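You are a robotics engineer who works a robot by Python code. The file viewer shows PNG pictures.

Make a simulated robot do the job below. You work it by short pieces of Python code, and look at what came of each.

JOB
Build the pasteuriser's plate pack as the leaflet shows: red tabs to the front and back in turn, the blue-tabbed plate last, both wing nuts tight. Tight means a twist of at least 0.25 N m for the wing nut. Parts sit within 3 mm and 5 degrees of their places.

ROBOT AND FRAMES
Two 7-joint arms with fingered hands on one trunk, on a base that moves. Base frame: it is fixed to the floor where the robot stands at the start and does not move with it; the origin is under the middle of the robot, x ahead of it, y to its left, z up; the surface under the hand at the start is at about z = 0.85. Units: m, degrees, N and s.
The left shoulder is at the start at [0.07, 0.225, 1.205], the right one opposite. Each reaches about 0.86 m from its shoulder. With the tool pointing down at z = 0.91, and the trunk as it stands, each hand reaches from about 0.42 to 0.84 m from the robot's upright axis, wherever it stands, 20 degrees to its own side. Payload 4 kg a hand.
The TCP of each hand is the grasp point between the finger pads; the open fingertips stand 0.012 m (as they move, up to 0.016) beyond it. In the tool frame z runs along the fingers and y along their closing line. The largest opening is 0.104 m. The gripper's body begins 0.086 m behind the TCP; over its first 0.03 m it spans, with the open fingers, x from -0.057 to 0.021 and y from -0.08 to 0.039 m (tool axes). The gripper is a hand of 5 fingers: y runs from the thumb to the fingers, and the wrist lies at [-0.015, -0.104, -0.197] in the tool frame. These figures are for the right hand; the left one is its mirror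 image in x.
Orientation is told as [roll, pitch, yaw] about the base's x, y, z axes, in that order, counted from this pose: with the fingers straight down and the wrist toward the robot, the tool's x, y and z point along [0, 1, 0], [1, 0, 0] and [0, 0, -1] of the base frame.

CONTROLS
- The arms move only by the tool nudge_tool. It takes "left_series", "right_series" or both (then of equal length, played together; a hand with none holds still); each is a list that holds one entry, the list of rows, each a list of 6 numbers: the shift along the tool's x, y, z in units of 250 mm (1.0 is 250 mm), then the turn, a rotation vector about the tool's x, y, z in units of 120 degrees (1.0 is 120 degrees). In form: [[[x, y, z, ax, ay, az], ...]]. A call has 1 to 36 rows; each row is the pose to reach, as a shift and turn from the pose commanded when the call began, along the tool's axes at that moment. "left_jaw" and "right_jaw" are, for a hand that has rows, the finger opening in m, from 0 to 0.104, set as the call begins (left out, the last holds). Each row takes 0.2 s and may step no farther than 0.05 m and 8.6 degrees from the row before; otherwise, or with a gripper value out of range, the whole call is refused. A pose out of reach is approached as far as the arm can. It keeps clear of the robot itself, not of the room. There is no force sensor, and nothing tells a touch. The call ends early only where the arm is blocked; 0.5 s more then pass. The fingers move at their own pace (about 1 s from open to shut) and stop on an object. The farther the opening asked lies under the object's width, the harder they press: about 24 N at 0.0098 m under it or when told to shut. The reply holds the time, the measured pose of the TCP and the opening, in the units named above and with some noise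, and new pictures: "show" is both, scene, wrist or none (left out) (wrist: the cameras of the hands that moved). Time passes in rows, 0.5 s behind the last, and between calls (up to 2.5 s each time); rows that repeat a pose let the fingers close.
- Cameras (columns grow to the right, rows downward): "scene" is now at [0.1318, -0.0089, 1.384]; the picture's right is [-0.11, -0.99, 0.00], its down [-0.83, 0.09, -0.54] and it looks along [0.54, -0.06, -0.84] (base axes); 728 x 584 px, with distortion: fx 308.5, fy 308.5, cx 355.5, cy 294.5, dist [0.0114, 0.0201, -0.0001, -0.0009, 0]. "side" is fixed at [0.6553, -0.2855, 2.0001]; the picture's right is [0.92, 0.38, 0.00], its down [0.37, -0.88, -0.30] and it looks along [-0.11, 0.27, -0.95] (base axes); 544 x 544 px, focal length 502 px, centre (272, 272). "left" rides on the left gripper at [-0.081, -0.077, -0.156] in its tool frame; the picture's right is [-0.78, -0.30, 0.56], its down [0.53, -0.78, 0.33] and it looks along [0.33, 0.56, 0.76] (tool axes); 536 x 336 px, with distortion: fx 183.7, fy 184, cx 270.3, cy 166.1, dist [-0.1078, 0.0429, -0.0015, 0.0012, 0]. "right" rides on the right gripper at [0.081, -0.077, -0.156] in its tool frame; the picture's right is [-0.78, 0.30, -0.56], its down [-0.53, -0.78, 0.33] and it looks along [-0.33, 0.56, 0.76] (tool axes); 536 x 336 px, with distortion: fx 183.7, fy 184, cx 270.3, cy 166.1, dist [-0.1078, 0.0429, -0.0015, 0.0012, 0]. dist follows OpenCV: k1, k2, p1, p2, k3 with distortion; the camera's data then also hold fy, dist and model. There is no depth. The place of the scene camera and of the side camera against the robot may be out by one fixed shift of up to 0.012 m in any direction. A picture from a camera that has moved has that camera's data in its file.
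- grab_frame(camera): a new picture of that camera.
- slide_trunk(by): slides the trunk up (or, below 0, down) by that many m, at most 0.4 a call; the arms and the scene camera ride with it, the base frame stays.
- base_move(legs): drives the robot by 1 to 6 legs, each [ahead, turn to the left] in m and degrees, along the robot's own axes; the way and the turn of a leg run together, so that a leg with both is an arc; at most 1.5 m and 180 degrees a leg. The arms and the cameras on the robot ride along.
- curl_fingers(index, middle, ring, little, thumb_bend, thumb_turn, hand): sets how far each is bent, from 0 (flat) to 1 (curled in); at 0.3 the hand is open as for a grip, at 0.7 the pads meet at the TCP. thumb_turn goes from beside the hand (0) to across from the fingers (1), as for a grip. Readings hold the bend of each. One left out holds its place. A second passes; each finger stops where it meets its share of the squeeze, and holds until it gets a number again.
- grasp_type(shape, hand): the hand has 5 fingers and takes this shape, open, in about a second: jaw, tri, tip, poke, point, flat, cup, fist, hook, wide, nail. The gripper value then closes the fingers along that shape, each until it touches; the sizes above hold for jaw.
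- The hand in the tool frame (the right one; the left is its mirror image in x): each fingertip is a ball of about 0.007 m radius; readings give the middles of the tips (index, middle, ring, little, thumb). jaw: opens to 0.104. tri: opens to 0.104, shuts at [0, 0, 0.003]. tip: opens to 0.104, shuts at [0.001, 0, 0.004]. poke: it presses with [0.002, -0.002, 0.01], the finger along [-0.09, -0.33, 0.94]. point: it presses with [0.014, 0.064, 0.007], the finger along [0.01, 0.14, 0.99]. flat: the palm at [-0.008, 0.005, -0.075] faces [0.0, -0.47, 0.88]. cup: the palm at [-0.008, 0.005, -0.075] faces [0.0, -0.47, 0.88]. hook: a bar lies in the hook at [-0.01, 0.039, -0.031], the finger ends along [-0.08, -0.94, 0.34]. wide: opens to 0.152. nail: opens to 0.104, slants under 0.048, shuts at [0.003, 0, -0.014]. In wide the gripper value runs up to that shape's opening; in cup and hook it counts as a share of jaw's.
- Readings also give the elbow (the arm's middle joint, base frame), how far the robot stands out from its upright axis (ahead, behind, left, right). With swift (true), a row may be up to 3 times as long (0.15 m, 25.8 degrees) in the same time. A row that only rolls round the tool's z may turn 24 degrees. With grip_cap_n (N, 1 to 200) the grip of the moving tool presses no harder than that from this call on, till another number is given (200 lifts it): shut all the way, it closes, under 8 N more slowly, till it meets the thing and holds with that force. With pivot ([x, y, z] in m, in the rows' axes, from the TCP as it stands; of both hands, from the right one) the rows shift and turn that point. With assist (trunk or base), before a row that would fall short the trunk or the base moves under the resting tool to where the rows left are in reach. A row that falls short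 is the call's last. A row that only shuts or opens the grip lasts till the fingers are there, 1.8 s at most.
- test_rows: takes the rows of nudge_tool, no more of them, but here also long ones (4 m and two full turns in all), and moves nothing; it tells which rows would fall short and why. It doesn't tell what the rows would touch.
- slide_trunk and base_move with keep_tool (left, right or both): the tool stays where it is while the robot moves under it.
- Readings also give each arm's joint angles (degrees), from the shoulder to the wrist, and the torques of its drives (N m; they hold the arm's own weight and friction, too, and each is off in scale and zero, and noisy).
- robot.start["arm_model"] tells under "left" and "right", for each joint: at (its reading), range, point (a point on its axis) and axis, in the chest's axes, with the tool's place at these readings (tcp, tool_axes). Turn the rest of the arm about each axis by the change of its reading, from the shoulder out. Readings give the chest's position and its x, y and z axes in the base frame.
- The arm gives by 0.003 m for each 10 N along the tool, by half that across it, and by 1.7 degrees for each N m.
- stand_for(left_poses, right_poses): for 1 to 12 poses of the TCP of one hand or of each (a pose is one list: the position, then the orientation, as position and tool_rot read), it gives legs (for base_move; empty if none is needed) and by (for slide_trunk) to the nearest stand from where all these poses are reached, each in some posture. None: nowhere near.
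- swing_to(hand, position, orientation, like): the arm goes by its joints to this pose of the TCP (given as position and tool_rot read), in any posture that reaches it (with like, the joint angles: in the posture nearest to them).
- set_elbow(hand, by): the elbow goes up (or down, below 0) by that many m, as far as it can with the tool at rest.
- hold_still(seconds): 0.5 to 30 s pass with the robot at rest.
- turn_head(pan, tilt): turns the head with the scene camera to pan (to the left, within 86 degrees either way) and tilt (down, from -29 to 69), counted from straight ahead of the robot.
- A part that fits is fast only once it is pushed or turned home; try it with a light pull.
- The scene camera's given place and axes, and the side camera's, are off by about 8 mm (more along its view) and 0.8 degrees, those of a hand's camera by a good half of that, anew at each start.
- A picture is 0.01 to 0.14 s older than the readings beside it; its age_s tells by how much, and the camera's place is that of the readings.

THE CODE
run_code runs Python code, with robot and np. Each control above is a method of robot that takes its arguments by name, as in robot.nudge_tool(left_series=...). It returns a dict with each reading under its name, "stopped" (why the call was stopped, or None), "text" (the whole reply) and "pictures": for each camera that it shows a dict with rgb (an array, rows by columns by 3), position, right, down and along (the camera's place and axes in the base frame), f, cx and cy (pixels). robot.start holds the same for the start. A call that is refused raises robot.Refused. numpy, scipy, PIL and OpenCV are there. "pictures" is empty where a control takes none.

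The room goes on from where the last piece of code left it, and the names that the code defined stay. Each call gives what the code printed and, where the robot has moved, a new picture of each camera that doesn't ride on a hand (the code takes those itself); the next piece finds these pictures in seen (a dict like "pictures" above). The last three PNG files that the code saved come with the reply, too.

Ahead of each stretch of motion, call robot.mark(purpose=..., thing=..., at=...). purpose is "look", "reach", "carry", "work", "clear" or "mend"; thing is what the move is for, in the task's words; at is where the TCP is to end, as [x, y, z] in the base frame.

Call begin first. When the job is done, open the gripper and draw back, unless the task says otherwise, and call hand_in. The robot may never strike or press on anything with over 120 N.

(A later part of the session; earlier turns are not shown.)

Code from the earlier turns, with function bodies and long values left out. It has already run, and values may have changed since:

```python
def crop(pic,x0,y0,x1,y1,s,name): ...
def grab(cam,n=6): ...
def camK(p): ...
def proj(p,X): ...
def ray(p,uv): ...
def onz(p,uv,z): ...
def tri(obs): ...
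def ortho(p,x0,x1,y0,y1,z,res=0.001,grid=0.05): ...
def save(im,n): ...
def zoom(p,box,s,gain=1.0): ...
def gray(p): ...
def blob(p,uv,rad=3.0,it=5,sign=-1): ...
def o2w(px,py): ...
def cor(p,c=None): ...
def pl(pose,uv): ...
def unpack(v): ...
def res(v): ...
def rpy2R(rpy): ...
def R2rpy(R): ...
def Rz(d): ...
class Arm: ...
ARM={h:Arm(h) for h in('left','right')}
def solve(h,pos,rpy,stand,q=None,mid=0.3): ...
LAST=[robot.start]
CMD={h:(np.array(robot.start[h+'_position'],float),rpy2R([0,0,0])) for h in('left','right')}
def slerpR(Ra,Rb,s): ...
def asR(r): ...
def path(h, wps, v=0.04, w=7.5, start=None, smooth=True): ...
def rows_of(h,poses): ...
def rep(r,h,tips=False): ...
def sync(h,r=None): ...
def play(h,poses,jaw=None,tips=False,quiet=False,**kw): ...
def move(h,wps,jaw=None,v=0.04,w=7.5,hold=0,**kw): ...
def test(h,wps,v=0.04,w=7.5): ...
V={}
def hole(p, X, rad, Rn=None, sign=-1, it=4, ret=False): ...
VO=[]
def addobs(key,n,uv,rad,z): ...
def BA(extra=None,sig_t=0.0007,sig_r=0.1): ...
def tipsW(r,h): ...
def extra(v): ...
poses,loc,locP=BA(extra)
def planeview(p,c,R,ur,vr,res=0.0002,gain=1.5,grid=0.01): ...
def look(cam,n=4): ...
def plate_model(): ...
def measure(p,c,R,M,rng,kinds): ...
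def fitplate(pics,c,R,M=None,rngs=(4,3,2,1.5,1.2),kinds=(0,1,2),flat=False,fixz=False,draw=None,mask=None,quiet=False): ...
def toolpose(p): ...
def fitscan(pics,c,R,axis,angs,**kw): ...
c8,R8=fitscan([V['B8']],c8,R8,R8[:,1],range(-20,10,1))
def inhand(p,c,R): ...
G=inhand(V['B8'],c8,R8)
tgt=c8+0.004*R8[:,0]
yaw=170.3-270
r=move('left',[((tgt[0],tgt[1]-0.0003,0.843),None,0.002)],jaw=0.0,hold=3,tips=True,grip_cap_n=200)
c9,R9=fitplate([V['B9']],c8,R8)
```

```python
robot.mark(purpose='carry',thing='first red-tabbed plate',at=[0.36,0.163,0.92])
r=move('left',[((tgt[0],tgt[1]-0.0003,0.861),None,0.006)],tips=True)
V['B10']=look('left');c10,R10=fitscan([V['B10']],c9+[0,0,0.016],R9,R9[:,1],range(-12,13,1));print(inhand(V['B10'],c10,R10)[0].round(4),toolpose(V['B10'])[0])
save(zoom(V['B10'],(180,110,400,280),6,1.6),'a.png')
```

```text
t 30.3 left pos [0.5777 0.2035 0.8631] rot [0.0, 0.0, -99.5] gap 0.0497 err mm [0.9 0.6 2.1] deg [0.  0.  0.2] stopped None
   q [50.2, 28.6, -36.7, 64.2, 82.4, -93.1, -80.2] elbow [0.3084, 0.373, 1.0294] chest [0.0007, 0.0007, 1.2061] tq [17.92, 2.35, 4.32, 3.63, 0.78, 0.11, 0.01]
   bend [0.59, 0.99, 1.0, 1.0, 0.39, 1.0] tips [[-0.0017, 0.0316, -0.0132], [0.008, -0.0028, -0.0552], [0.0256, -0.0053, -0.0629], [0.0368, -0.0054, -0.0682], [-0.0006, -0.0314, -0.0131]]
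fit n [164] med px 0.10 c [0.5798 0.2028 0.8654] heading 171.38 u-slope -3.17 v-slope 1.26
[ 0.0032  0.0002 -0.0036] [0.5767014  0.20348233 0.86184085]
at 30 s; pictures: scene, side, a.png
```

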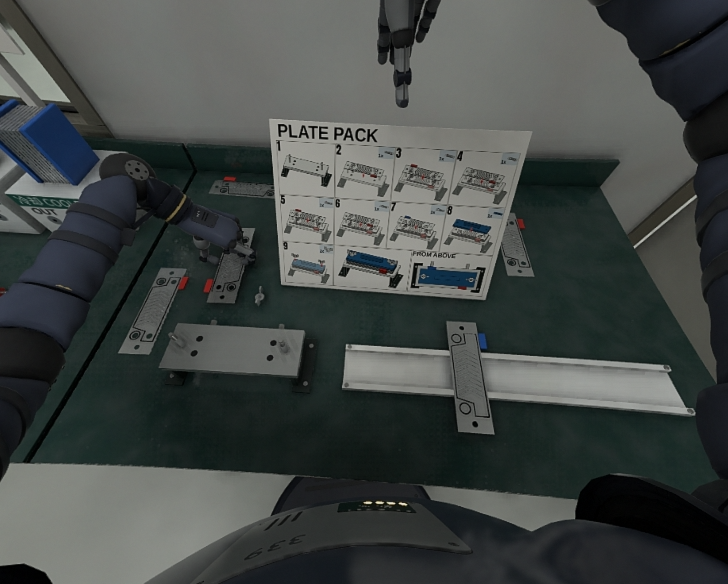

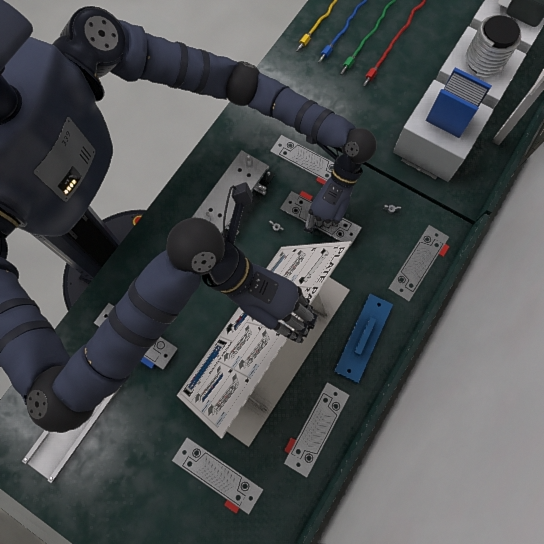

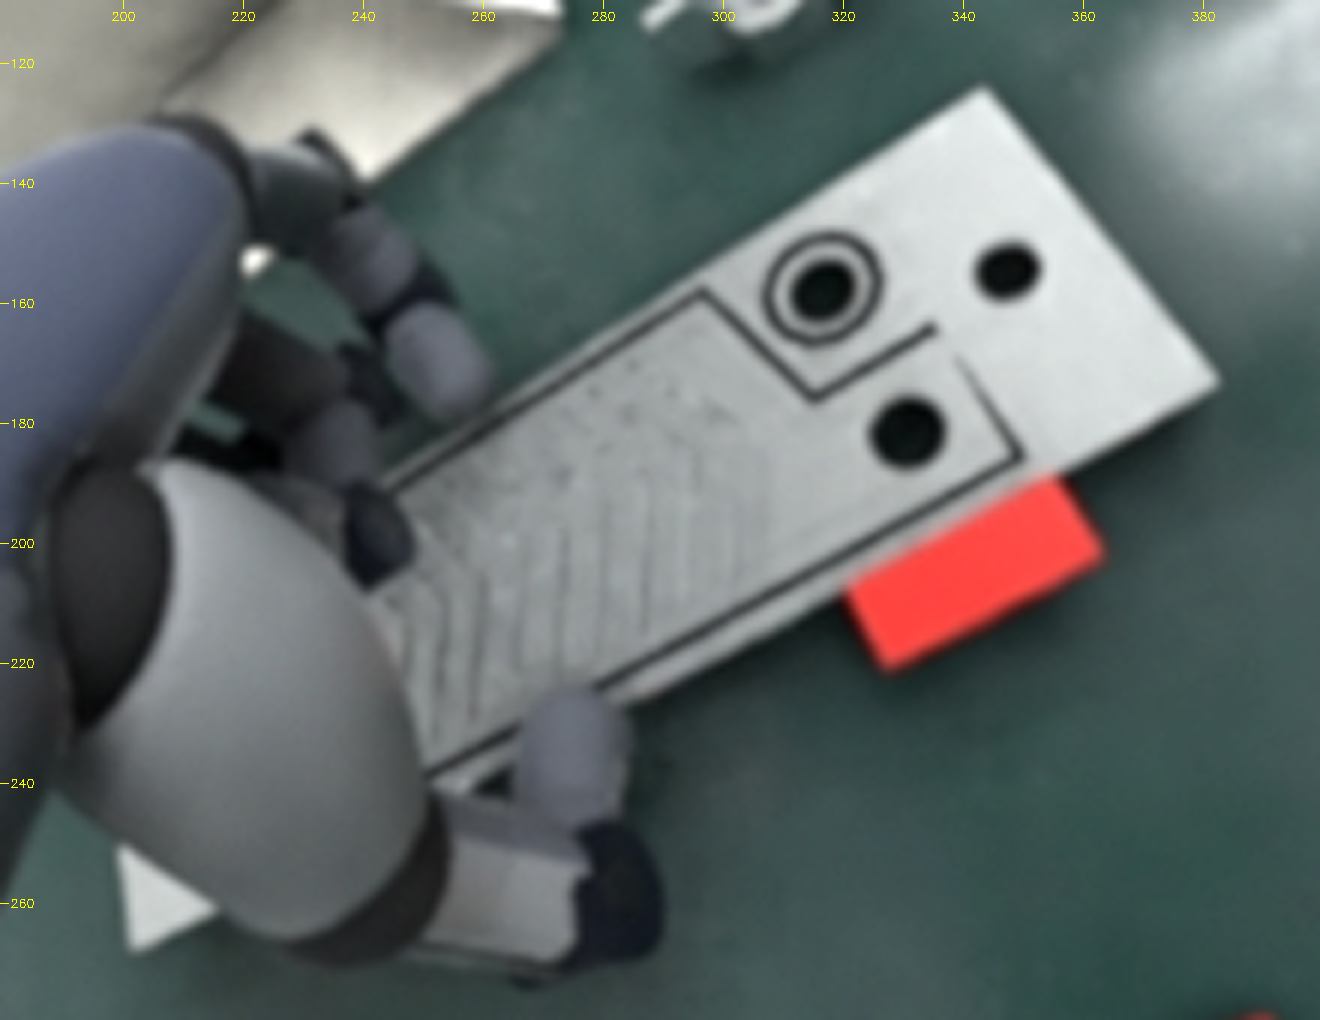

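```python
def bestsol(h,p,r,st,n=6):
    rs=np.random.RandomState(0);best=None;a=ARM[h]
    for i in range(n):
        q0=a.q0 if i==0 else (a.lim.mean(1)+(rs.rand(7)-.5)*0.6*(a.lim[:,1]-a.lim[:,0]))
        q,e,Pp,m=solve(h,p,r,st,q0)
        if e<1e-3 and Pp[3][2]>0.95 and (best is None or m.min()>best[3].min()): best=(q,e,Pp,m)
        if best is not None and best[3].min()>20: break
    return best
tg={'Lfixhi':('left',(0.36,0.163,0.965),(0,0,-9.7)),'Lfixlo':('left',(0.36,0.163,0.91),(0,0,-9.7)),'A':('left',(0.493,0.348,0.845),(0,0,-98.6)),
'FL':('left',(0.294,-0.228,0.858),(0,0,-99.7)),'FR':('right',(0.294,-0.228,0.858),(0,0,-99.7)),'E':('right',(0.588,-0.428,0.845),(0,0,80.4)),'Rfix':('right',(0.36,0.163,0.965),(0,0,-9.7)),'Dout':('right',(0.715,-0.45,0.845),(0,0,-9))}
for hd in (15,25,35):
  for zc in (1.206,1.27):
    out=[]
    for n,(h,p,rr) in tg.items():
        b=bestsol(h,p,rr,(0,0,hd,zc),4);out.append('%s:%s'%(n,'--' if b is None else '%d(j%d)'%(b[3].min(),b[3].argmin()+1)))
    print(hd,zc,out)
print(robot.stand_for(left_poses=[[0.36,0.163,0.965,0,0,-9.7],[0.36,0.163,0.91,0,0,-9.7],[0.493,0.348,0.845,0,0,-98.6]],right_poses=[[0.588,-0.428,0.845,0,0,80.4],[0.36,0.163,0.965,0,0,-9.7]])['text'])
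print(robot.stand_for(left_poses=[[0.36,0.163,0.965,0,0,-9.7],[0.36,0.163,0.91,0,0,-9.7],[0.493,0.348,0.845,0,0,-98.6]])['text'])
```

```text
15 1.206 ['Lfixhi:4(j4)', 'Lfixlo:6(j4)', 'A:27(j6)', 'FL:4(j2)', 'FR:0(j4)', 'E:35(j6)', 'Rfix:15(j2)', 'Dout:60(j4)']
15 1.27 ['Lfixhi:7(j4)', 'Lfixlo:12(j4)', 'A:28(j6)', 'FL:4(j2)', 'FR:9(j4)', 'E:35(j6)', 'Rfix:13(j2)', 'Dout:51(j4)']
25 1.206 ['Lfixhi:11(j4)', 'Lfixlo:14(j4)', 'A:23(j6)', 'FL:--', 'FR:--', 'E:38(j6)', 'Rfix:23(j2)', 'Dout:63(j1)']
25 1.27 ['Lfixhi:15(j4)', 'Lfixlo:19(j4)', 'A:17(j4)', 'FL:--', 'FR:4(j4)', 'E:37(j6)', 'Rfix:21(j2)', 'Dout:57(j4)']
35 1.206 ['Lfixhi:19(j4)', 'Lfixlo:22(j4)', 'A:--', 'FL:--', 'FR:--', 'E:25(j6)', 'Rfix:16(j4)', 'Dout:51(j1)']
35 1.27 ['Lfixhi:22(j4)', 'Lfixlo:27(j4)', 'A:--', 'FL:--', 'FR:1(j4)', 'E:32(j6)', 'Rfix:19(j4)', 'Dout:51(j1)']
legs: [[0.075, 0.0], [0.0, 30.0]]
by: -0.1
legs: [[0.0, -90.0], [-0.15, 0.0], [0.0, 90.0]]
by: 0.0
at 30 s; pictures: scene, side
```

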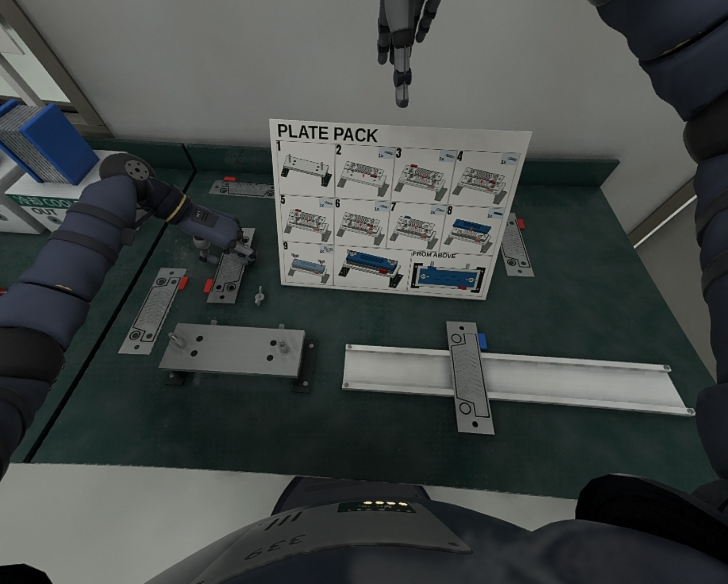

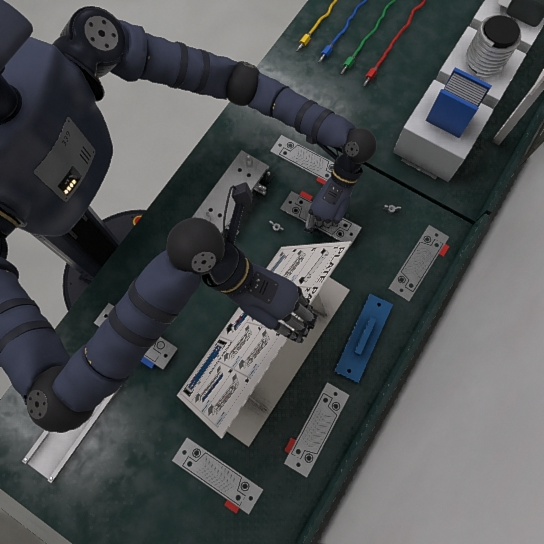

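```python
r=move('left',[((0.574,0.2035,0.885),None,0.012),((0.55,0.20,0.945),(0,0,-88),0.025),((0.47,0.19,0.995),(0,0,-58),0.025)],w=6,tips=True)
G=inhand(V['B10'],c10,R10)
def track(h,G,angs=range(-10,11,1),n=4,**kw):
    p=look(h,n);pt,Rt=toolpose(p);c=pt+Rt@G[0];R=Rt@G[1]
    c,R=fitscan([p],c,R,Rt[:,1],angs,**kw);G2=inhand(p,c,R)
    print('in hand',(G2[0]*1000).round(1),'u axis',G2[1][:,0].round(3),'n',G2[1][:,2].round(3))
    return p,c,R,G2
V['B11'],c,R,G=track('left',G)
save(zoom(V['B11'],(0,0,536,336),3,1.3),'a.png')
```

```text
t 33.0 left pos [0.4688 0.1897 0.9964] rot [0.1, 0.0, -57.9] gap 0.0516 err mm [-1.2 -0.3  1.4] deg [ 0.1 -0.1  0.1] stopped None
   q [38.0, 47.4, -24.7, 118.7, 75.4, -86.0, -10.7] elbow [0.2265, 0.4616, 1.0362] chest [0.0003, 0.0006, 1.206] tq [12.88, 4.07, 4.42, 1.39, 0.29, 0.73, -0.06]
   bend [0.59, 1.0, 1.0, 1.0, 0.4, 1.0] tips [[-0.0017, 0.0316, -0.0132], [0.0085, -0.0023, -0.0586], [0.0244, -0.0038, -0.0651], [0.0366, -0.0062, -0.0702], [-0.0023, -0.0315, -0.012]]
fit n [146] med px 0.10 c [0.4711 0.1908 0.9982] heading -146.48 u-slope -4.33 v-slope 1.73
in hand [ 3.2  0.3 -3.2] u axis [-0.997  0.023  0.072] n [-0.073 -0.028 -0.997]
at 33 s; pictures: scene, side, a.png
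```

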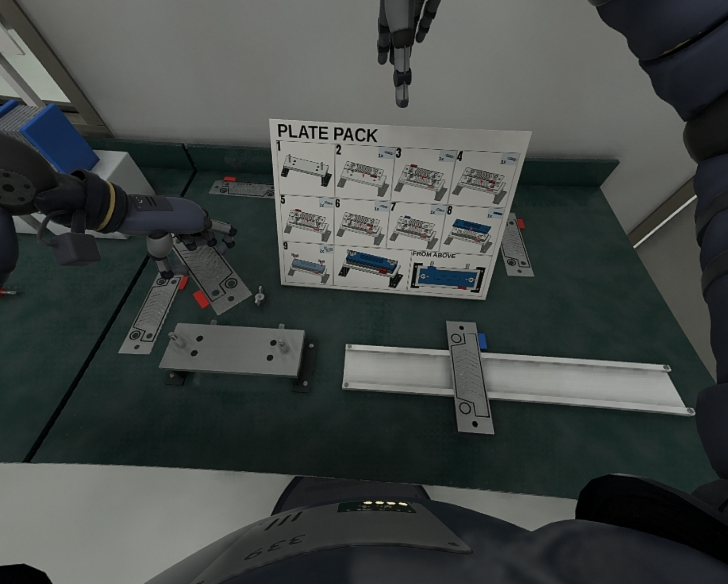

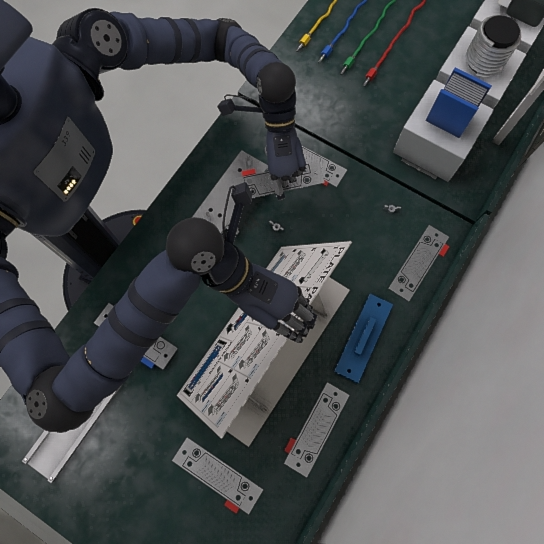

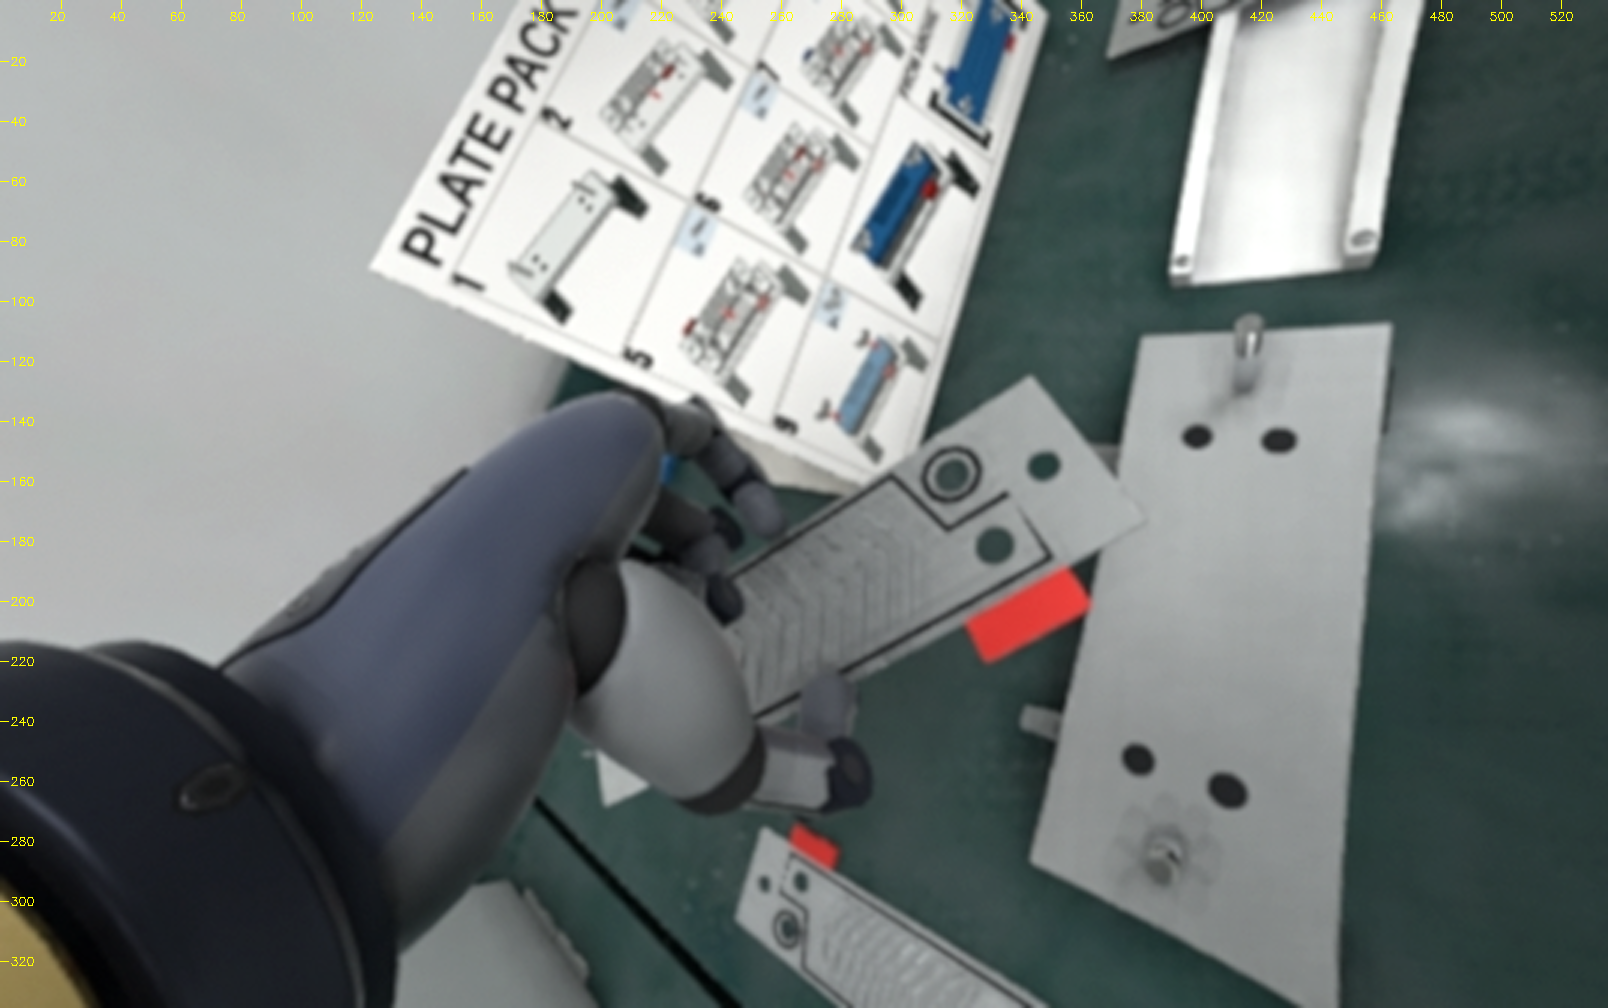

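```python
for n in '1234': addobs('B11','P'+n,proj(cor(V['B11']),pl(poses['P'],locP[n]))[0],.0056,poses['P'][3])
for n,rad in(('1',.0046),('3',.0055)): addobs('B11','A'+n,proj(cor(V['B11']),pl(poses['A'],loc[n]))[0],rad,poses['A'][3])
for key in('B1',):
    for n,rad in(('1',.0046),): addobs(key,'A'+n,proj(cor(V[key]),pl(poses['A'],loc[n]))[0],rad,poses['A'][3])
def extra2(v): return extra(v)+[(v[28]-0.085)/0.00005]
poses,loc,locP=BA(extra2,sig_t=0.0004,sig_r=0.08)
P_=poses['P'];cP=np.array([P_[0],P_[1],P_[3]]);RP=Rz(np.degrees(P_[2]))
save(planeview(V['B11'],cP,RP,(-.13,.13),(-.055,.055),0.00015,1.3),'a.png')
save(np.hstack([zoom(V['B11'],(395,95,440,160),14,1.4),zoom(V['B11'],(365,250,410,315),14,1.4)]),'b.png')
for u in(.085,-.085):
    print([proj(cor(V['B11']),cP+RP@[u,0,z])[0].round(1).tolist() for z in(0,0.02,0.03,0.04,0.045)])
```

```text
B11 P1 [378.9 252.7] [0.3829 0.2213 0.9081] r 0.005 84
B11 P2 [408.6 263.1] [0.3574 0.2258 0.9081] r 0.0052 82
B11 P3 [398.6 145. ] [0.3619 0.0999 0.9081] r 0.005 105
B11 P4 [425.8 146.5] [0.3365 0.1046 0.9081] r 0.005 105
B11 A1 [254.4 294.2] [0.5758 0.3335 0.8489] r 0.0039 61
B11 A3 [266.5 293.5] [0.5511 0.3241 0.8489] r 0.0047 68
code10:13: RuntimeWarning: divide by zero encountered in divide
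  if ret: return proj(q,X)[0],X,np.sqrt(((pa-bg)/(pk-bg)>0.5)[d<rad*1.5].sum()*(ax[1]-ax[0])**2/np.pi),pk-bg
code10:13: RuntimeWarning: invalid value encountered in divide
  if ret: return proj(q,X)[0],X,np.sqrt(((pa-bg)/(pk-bg)>0.5)[d<rad*1.5].sum()*(ax[1]-ax[0])**2/np.pi),pk-bg
B1 A1 [526.1 341.7] [0.5781 0.3404 0.8489] r 0.0 0
px 0.054 0.61
scene [ 4.6 -5.3  4.7] [-0.    0.07  0.54]
side [2.9 8.2 3. ] [0.16 0.03 0.31]
left [ 1.1  0.7 14. ] [-0.14  0.34  0.28]
right [1.2 2.2 3.2] [ 0.04 -0.22  0.15]
A [0.493, 0.3479, -8.4218, 0.848]
B [0.6564, 0.2063, 171.6077, 0.848]
C [0.8399, 0.1959, 78.5079, 0.848]
D [0.7534, -0.2556, -97.0826, 0.848]
E [0.5916, -0.426, -9.4268, 0.848]
F [0.2972, -0.2284, -9.5363, 0.859]
G [0.7789, -0.0284, 86.2351, 0.8563]
P [0.3608, 0.1625, 80.5041, 0.9068]
[0.085 0.062 0.013] sd [0.0011 0.0013 0.0013 0.0011 0.     0.0001 0.     0.0007 0.0005 0.0028
 0.0006 0.0006 0.0028]
B0 [ 0.9  0.6 -0.3] [ 0.07 -0.1  -0.04]; B0s [-0. -0.  0.] [-0.03  0.01  0.  ]; B1 [-0.1 -2.   2.5] [-0.11  0.08  0.07]; B11 [-0.7  0.1 -1. ] [ 0.07  0.06 -0.02]; Sleft [ 0.1 -0.2  0.3] [-0.12 -0.03  0.03]; Sright [0. 0. 0.] [ 0.   -0.01  0.01]; Sscene [-0.  -0.1 -0.1] [-0.02  0.03 -0.  ]; Sside [0. 0. 0.] [0. 0. 0.]; 
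[[388.3, 282.1], [387.2, 285.9], [386.6, 288.1], [386.0, 290.6], [385.6, 291.9]]
[[413.9, 127.9], [414.8, 118.7], [415.3, 113.5], [415.9, 107.8], [416.2, 104.9]]
at 33 s; pictures: a.png, b.png
```

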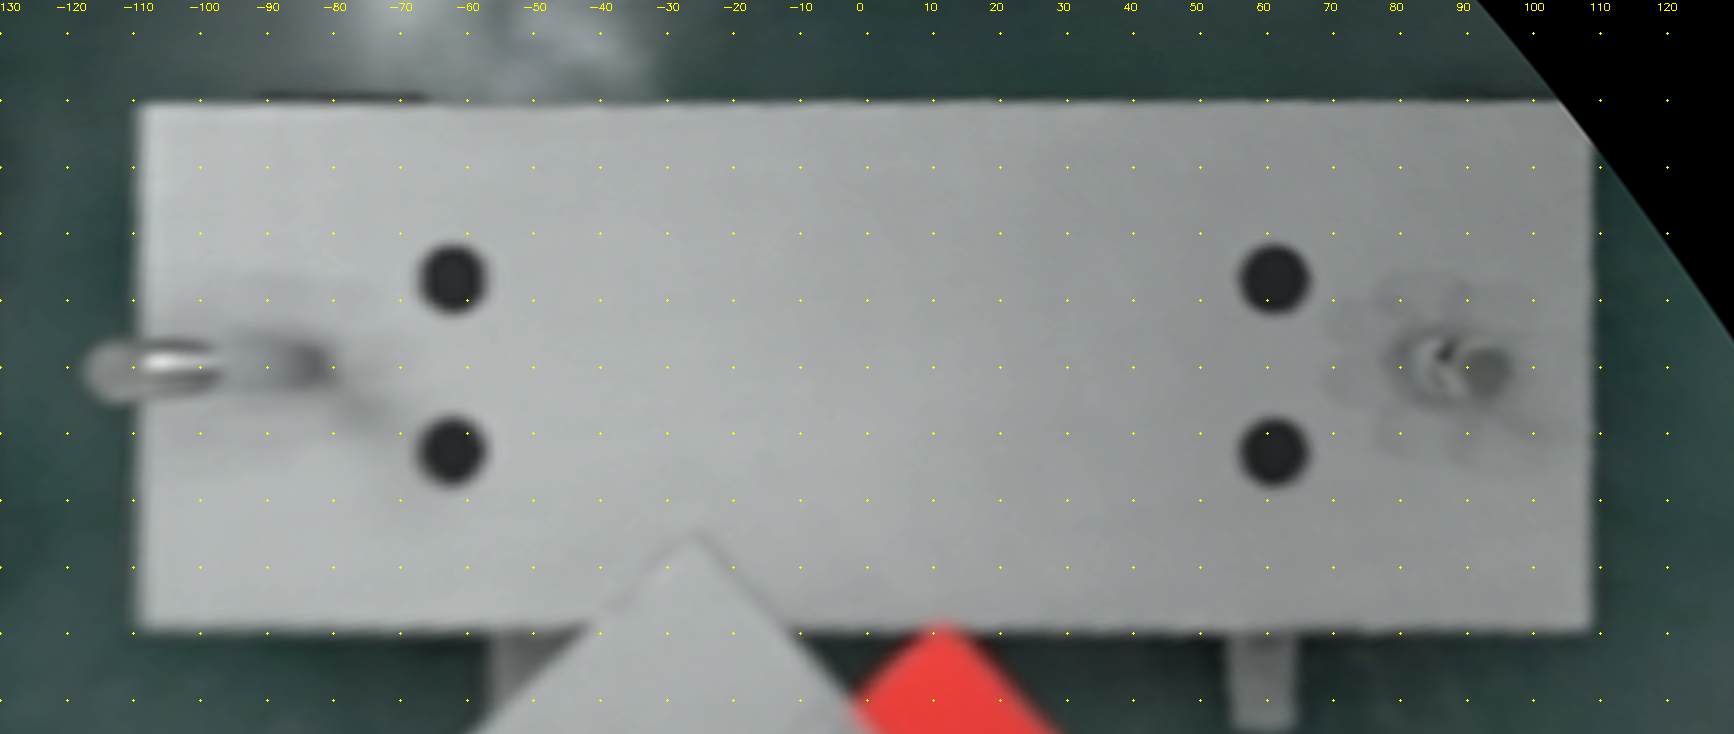

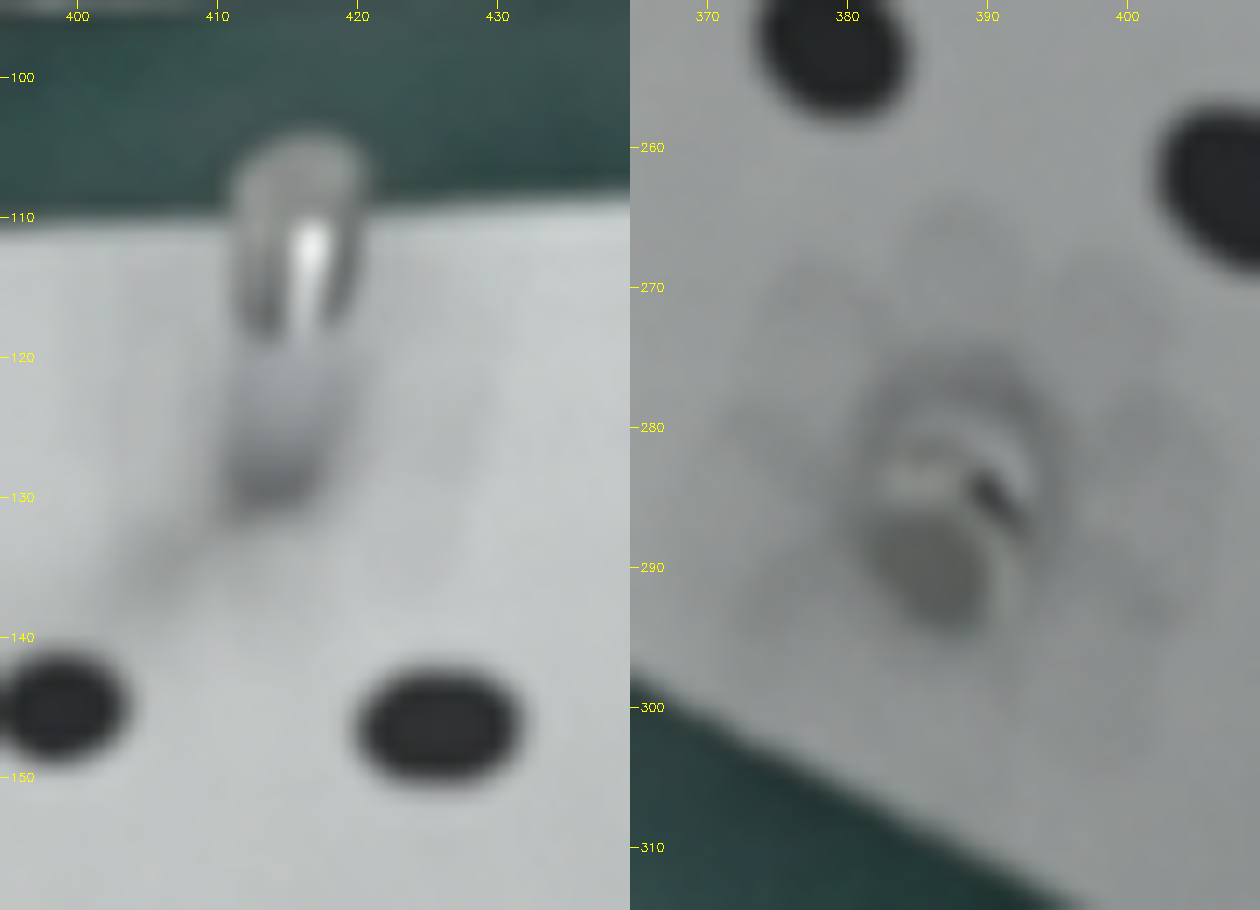

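```python
VO[:]=[o for o in VO if o[0]!='B1']
poses,loc,locP=BA(extra2,sig_t=0.0004,sig_r=0.08)
def base_model(ports=True):
    M=[]
    def seg(a,b,kind,z,st=0.004,m=0.003):
        a=np.array(a)/1000;b=np.array(b)/1000;L=np.linalg.norm(b-a);d=(b-a)/L;n=np.array([d[1],-d[0]])
        for s in np.linspace(m,L-m,max(2,int(L/st))): M.append((np.r_[a+d*s,z],np.r_[n,0],kind))
    g=[(-109,-40),(109,-40),(109,40),(-109,40),(-109,-40)]
    for a,b in zip(g,g[1:]): seg(a,b,1,0)
    if ports:
      for u in(-.062,.062):
        for v in(-.013,.013):
          for t in np.linspace(0,2*np.pi,12,endpoint=False):
            n=np.array([np.cos(t),np.sin(t),0]);M.append((np.array([u,v,0])+.0052*n,-n,2))
    return np.array([m[0] for m in M]),np.array([m[1] for m in M]),np.array([m[2] for m in M])
BM=base_model();BM0=base_model(False)
P_=poses['P'];cP=np.array([P_[0],P_[1],P_[3]]);RP=Rz(np.degrees(P_[2]))
fitplate([V['B11']],cP,RP,M=BM,rngs=(2,1.5,1))
r=robot.base_move(legs=[[0,25]],keep_tool='both');LAST[0]=r;rep(r,'left',True);rep(r,'right');print(r['robot x, y, heading'])
V['B12'],c,R,G=track('left',G)
print(toolpose(V['B12'])[0],R2rpy(toolpose(V['B12'])[1]))
fitplate([V['B12']],cP,RP,M=BM,rngs=(3,2,1.5,1))
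```

```text
px 0.055 0.61
scene [ 4.3 -4.7  3.2] [0.01 0.   0.44]
side [1.2 7.9 2.1] [0.17 0.01 0.18]
left [ 1.2  0.7 12.6] [-0.24  0.32  0.19]
right [1.8 2.9 1.9] [ 0.12 -0.25  0.1 ]
A [0.4924, 0.3474, -8.5667, 0.8489]
B [0.6555, 0.2055, 171.4888, 0.8489]
C [0.839, 0.1947, 78.3962, 0.8489]
D [0.7515, -0.2567, -97.2045, 0.8489]
E [0.5893, -0.4267, -9.5485, 0.8489]
F [0.2953, -0.2285, -9.6626, 0.86]
G [0.7775, -0.0295, 86.1163, 0.8572]
P [0.3598, 0.1623, 80.3789, 0.9078]
[0.085 0.062 0.013] sd [0.0011 0.0012 0.0012 0.0011 0.     0.0001 0.     0.0007 0.0005 0.0027
 0.0006 0.0006 0.0028]
B0 [ 0.7 -0.1  0.3] [-0.03 -0.03  0.01]; B0s [-0.  -0.1  0. ] [-0.03  0.   -0.  ]; B11 [-0.6 -0.2 -0.8] [0.04 0.07 0.  ]; Sleft [ 0.1 -0.1  0.5] [-0.09 -0.02  0.01]; Sright [0. 0. 0.] [ 0.01 -0.02  0.01]; Sscene [-0.  -0.1 -0. ] [-0.03  0.02 -0.01]; Sside [0. 0. 0.] [0. 0. 0.]; 
fit n [168] med px 0.18 c [0.3597 0.162  0.9067] heading 80.46 u-slope -0.06 v-slope -0.31
t 37.6 left pos [0.4699 0.191  0.997 ] rot [0.1, 0.0, -58.1] gap 0.0521 err mm [-0.1  1.   2. ] deg [ 0.1 -0.1 -0.1] stopped None
   q [56.7, 14.9, -45.5, 95.1, 70.4, -88.0, -22.1] elbow [0.1907, 0.4144, 1.0411] chest [0.0006, 0.0007, 1.206] tq [16.46, -1.27, 5.04, 3.12, 0.29, 0.82, 0.01]
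   bend [0.58, 1.0, 1.0, 1.0, 0.4, 1.0] tips [[-0.0014, 0.0316, -0.0123], [0.0093, -0.0024, -0.0592], [0.0244, -0.0038, -0.0651], [0.0366, -0.0062, -0.0702], [-0.0015, -0.0304, -0.0119]]
t 37.6 right pos [ 0.5888 -0.1129  1.201 ] rot [0.3, -0.1, 0.0] gap 0.1037 err mm [ 0.2 -1.1 -0.5] deg [ 0.3 -0.1  0. ] stopped None
   q [94.8, 66.4, -57.8, 114.5, -109.6, 108.7, -118.0] elbow [0.4174, -0.3804, 1.2275] chest [0.0006, 0.0007, 1.206] tq [9.3, -3.51, 8.42, 0.81, -0.35, 0.1, -0.23]
[0.0018, -0.0012, 25.1]
fit n [147] med px 0.11 c [0.4728 0.1905 0.9981] heading -147.62 u-slope -5.30 v-slope -0.11
in hand [ 2.3  1.7 -2.9] u axis [-0.996  0.006  0.09 ] n [-0.09   0.003 -0.996]
[0.46997139 0.19075817 0.99513088] [ 1.50673795e-01 -1.28964478e-02 -5.79755416e+01]
fit n [166] med px 0.19 c [0.3605 0.1628 0.9069] heading 80.56 u-slope -0.13 v-slope -0.56
at 38 s; pictures: scene, side
```

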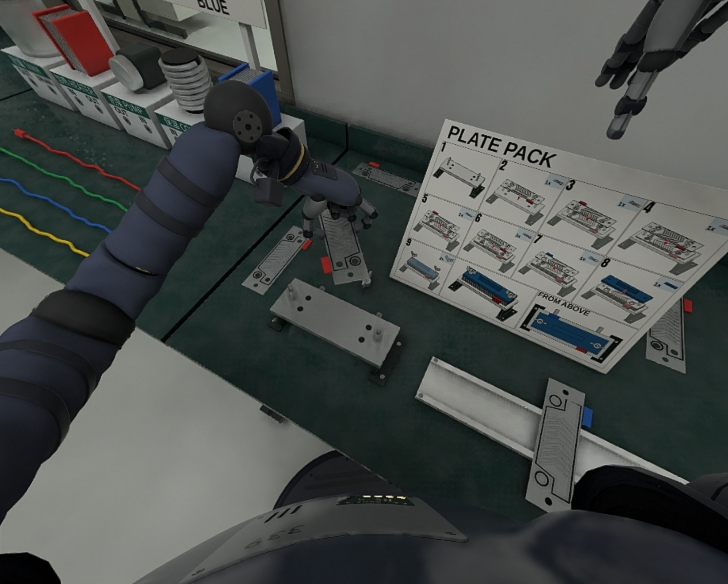

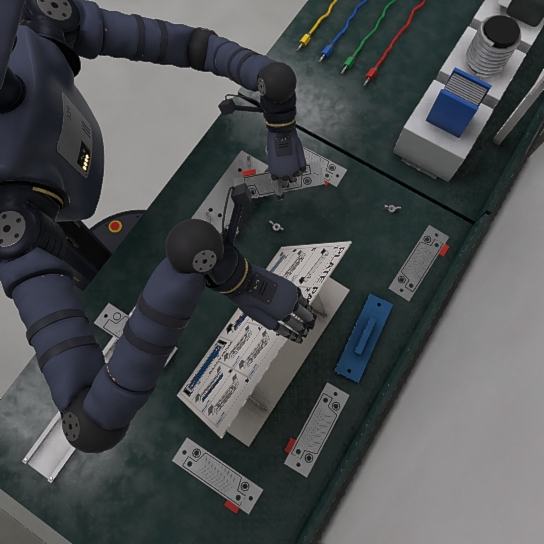

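```python
cP=np.array([0.3601,0.1624,0.9070]);hP=80.5;RP=Rz(hP)
def toolfor(G,c,R):
    Rt=R@G[1].T;return np.array(c)-Rt@G[0],Rt
RF=Rz(hP-180);RB=Rz(hP)
pt,Rt=toolfor(G,cP+[0,0,0.049],RF);print(pt,R2rpy(Rt))
mid=(np.array([0.39,0.17,0.985]),slerpR(CMD['left'][1],Rt,0.8))
t=robot.test_rows(left_series=[rows_of('left',path('left',[mid,(pt,Rt),(pt-[0,0,0.045],Rt)],0.025,6))]);print(t['text'])
if 'every row is in reach' in t['text']:
    r=move('left',[mid,(pt,Rt,0.015)],v=0.025,w=6,tips=True)
    V['B13'],c,R,G=track('left',G)
    V['B13s']=look('scene');V['B13d']=look('side')
    save(zoom(V['B13'],(180,80,440,290),6,1.4),'a.png')
    save(zoom(V['B13s'],(250,240,420,390),8,1.6),'b.png')
    cb,Rb=fitplate([V['B13']],cP,RP,M=BM,rngs=(3,2,1.5,1),draw='f')
```

```text
[0.35795511 0.16019847 0.9532713 ] [-5.15028933 -0.15805852 -9.85701892]
every row is in reach
left fingertips at the last pose, as now bent (base frame): [[0.389, 0.155, 0.923], [0.358, 0.175, 0.969], [0.359, 0.192, 0.973], [0.359, 0.204, 0.977], [0.327, 0.165, 0.923]]
t 40.2 left pos [0.3573 0.1611 0.9552] rot [-4.8, -0.3, -9.8] gap 0.0521 err mm [-0.7  0.9  1.9] deg [ 0.3 -0.2  0.1] stopped None
   q [38.5, 20.7, -51.4, 132.0, 33.0, -97.5, 39.7] elbow [0.1118, 0.4121, 0.9651] chest [0.0003, 0.0006, 1.206] tq [12.4, -1.9, 3.11, 2.24, -0.31, 0.57, -0.06]
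   bend [0.58, 1.0, 1.0, 1.0, 0.4, 1.0] tips [[0.0007, 0.0317, -0.0118], [0.0093, -0.0024, -0.0592], [0.0244, -0.0038, -0.0651], [0.0366, -0.0062, -0.0702], [-0.0015, -0.0304, -0.0119]]
fit n [139] med px 0.10 c [0.3588 0.1623 0.9604] heading -97.50 u-slope -2.62 v-slope -0.81
in hand [ 2.6  0.7 -5.1] u axis [-0.991  0.04   0.131] n [-0.13   0.021 -0.991]
fit n [71] med px 0.15 c [0.3585 0.1624 0.9107] heading 79.85 u-slope -3.07 v-slope 5.16
at 40 s; pictures: scene, side, a.png, b.png, f0.png
```

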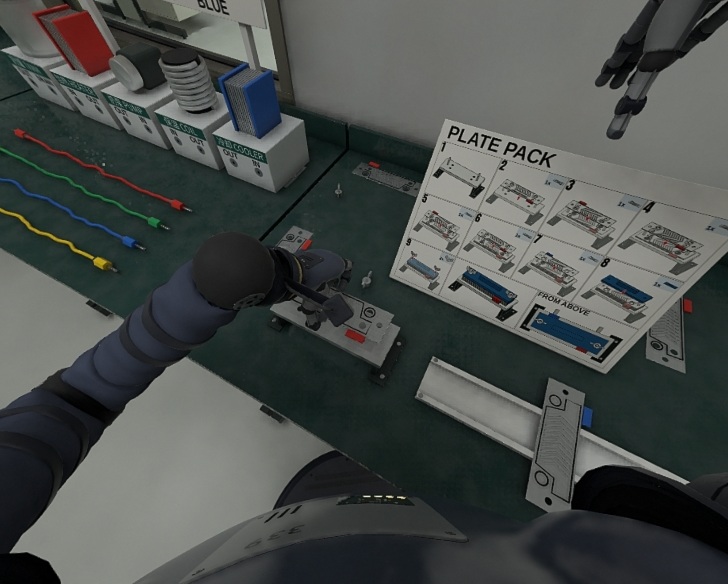

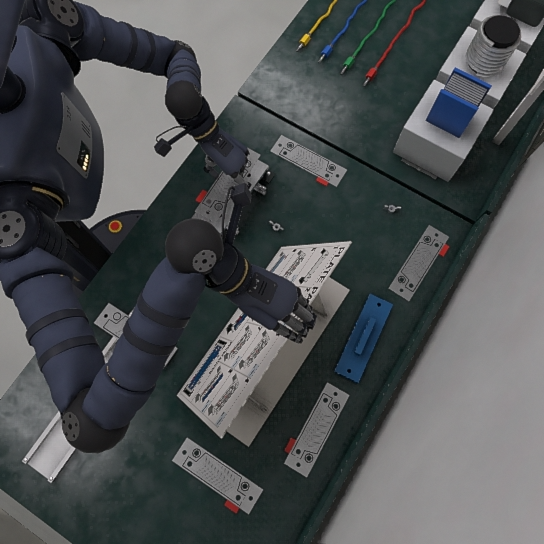

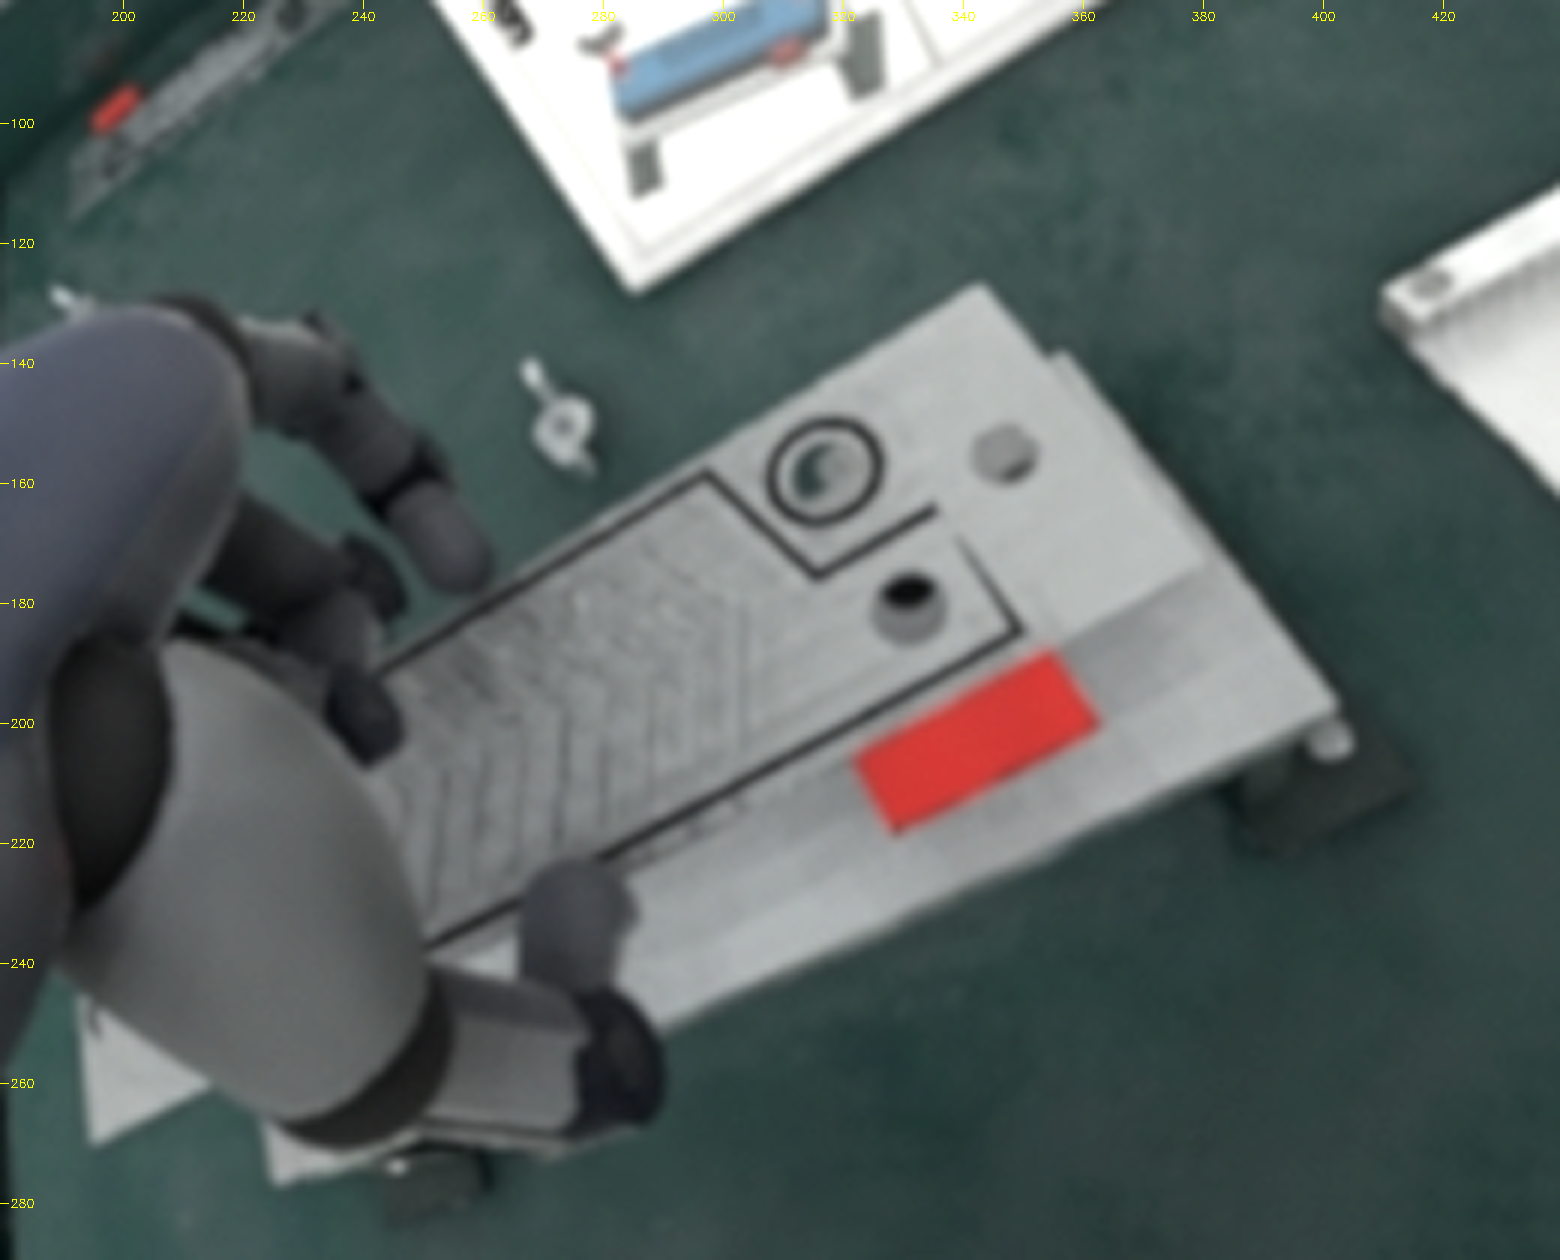

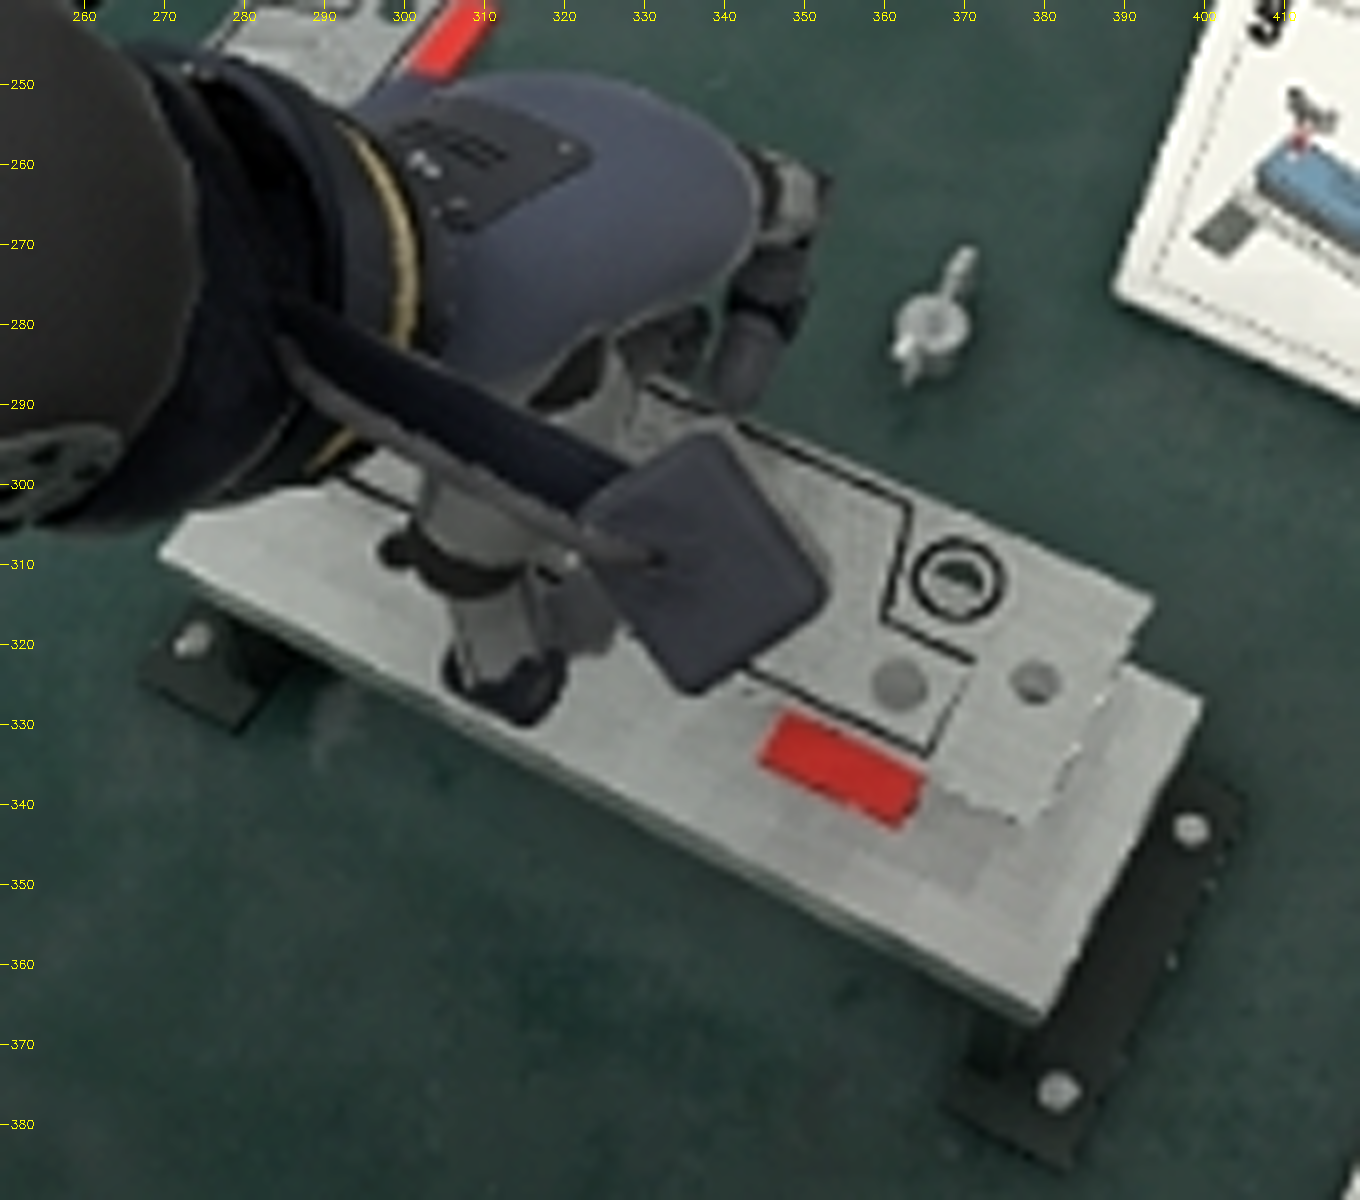

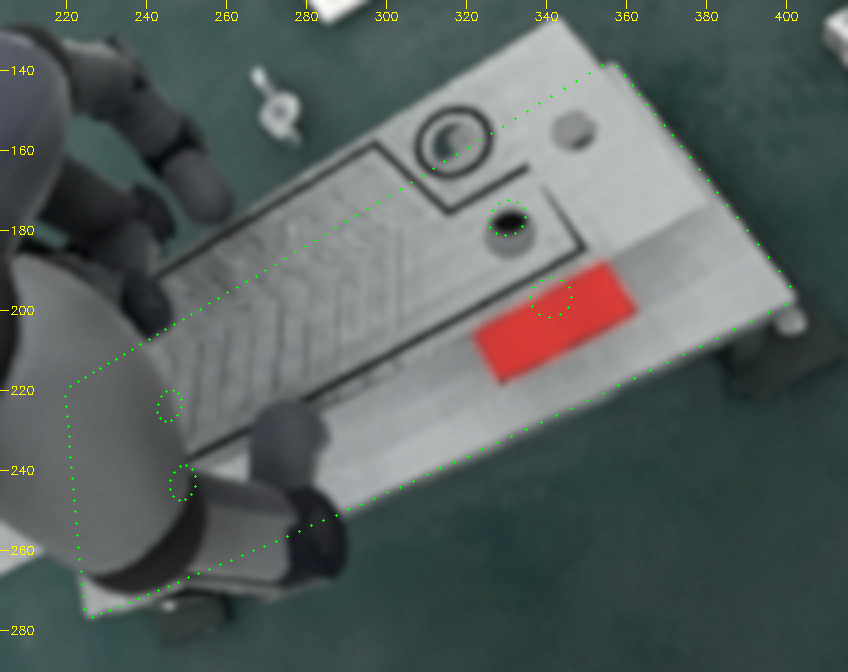

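```python
def shifted(p,cb,Rb):
    # move the camera so that the fixture seen at (cb,Rb) lies at (cP,RP)
    K,d,Rc,pos=camK(p);D=RP@Rb.T;q=dict(p);q['position']=cP+D@(pos-cb);q['right'],q['down'],q['along']=Rc@D.T;return q
def holes(c,R,zt=0.04):
    out=[]
    for u in(-.085,.085):
        X=c+R[:,0]*u;l=RP.T@(X-cP);out.append((np.sign(l[0]),((l-[np.sign(l[0])*.085,0,zt])*1000).round(1)))
    out.sort(key=lambda a:-a[0]);print('  left hole (along+left, across+front, above tip):',out[0][1],' right hole:',out[1][1])
for k in('B13','B13s','B13d'):
    print(k)
    cb,Rb=fitplate([V[k]],cP,RP,M=BM0,rngs=(3,2,1.5,1),flat=True,fixz=True)
    if k=='B13': fitplate([V[k]],cP,RP,M=BM0,rngs=(3,2,1.5,1),flat=True)
    V[k+'c']=shifted(V[k],cb,Rb)
c1,R1=fitplate([V['B13c']],c,R,rngs=(2,1.5,1));holes(c1,R1)
c2,R2=fitplate([V['B13c'],V['B13sc']],c,R,rngs=(2,1.5,1));holes(c2,R2)
c3,R3=fitplate([V['B13c'],V['B13sc'],V['B13dc']],c,R,rngs=(2,1.5,1),draw='f');holes(c3,R3)
```

```text
B13
fit n [57] med px 0.10 c [0.3596 0.1603 0.907 ] heading 80.41 u-slope -0.00 v-slope -0.00
fit n [58] med px 0.10 c [0.3607 0.1583 0.8988] heading 80.34 u-slope 0.00 v-slope 0.00
B13s
fit n [90] med px 0.10 c [0.3634 0.1624 0.907 ] heading 80.37 u-slope 0.00 v-slope 0.00
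B13d
fit n [68] med px 0.16 c [0.3597 0.1632 0.907 ] heading 80.45 u-slope 0.00 v-slope -0.00
fit n [137] med px 0.11 c [0.3593 0.1645 0.9604] heading -97.41 u-slope -2.59 v-slope -0.86
  left hole (along+left, across+front, above tip): [ 1.8  4.2 17.3]  right hole: [ 2.  -2.   9.6]
fit n [135, 131] med px 0.23 c [0.3592 0.1645 0.9605] heading -97.46 u-slope -2.48 v-slope -1.08
  left hole (along+left, across+front, above tip): [ 1.8  4.2 17.2]  right hole: [ 2.1 -1.8  9.8]
fit n [109, 100, 154] med px 0.19 c [0.3602 0.1621 0.9575] heading -97.85 u-slope -1.52 v-slope 0.56
  left hole (along+left, across+front, above tip): [-0.3  2.3 12.8]  right hole: [-0.2 -2.6  8.3]
at 40 s; pictures: f0.png, f1.png, f2.png
```

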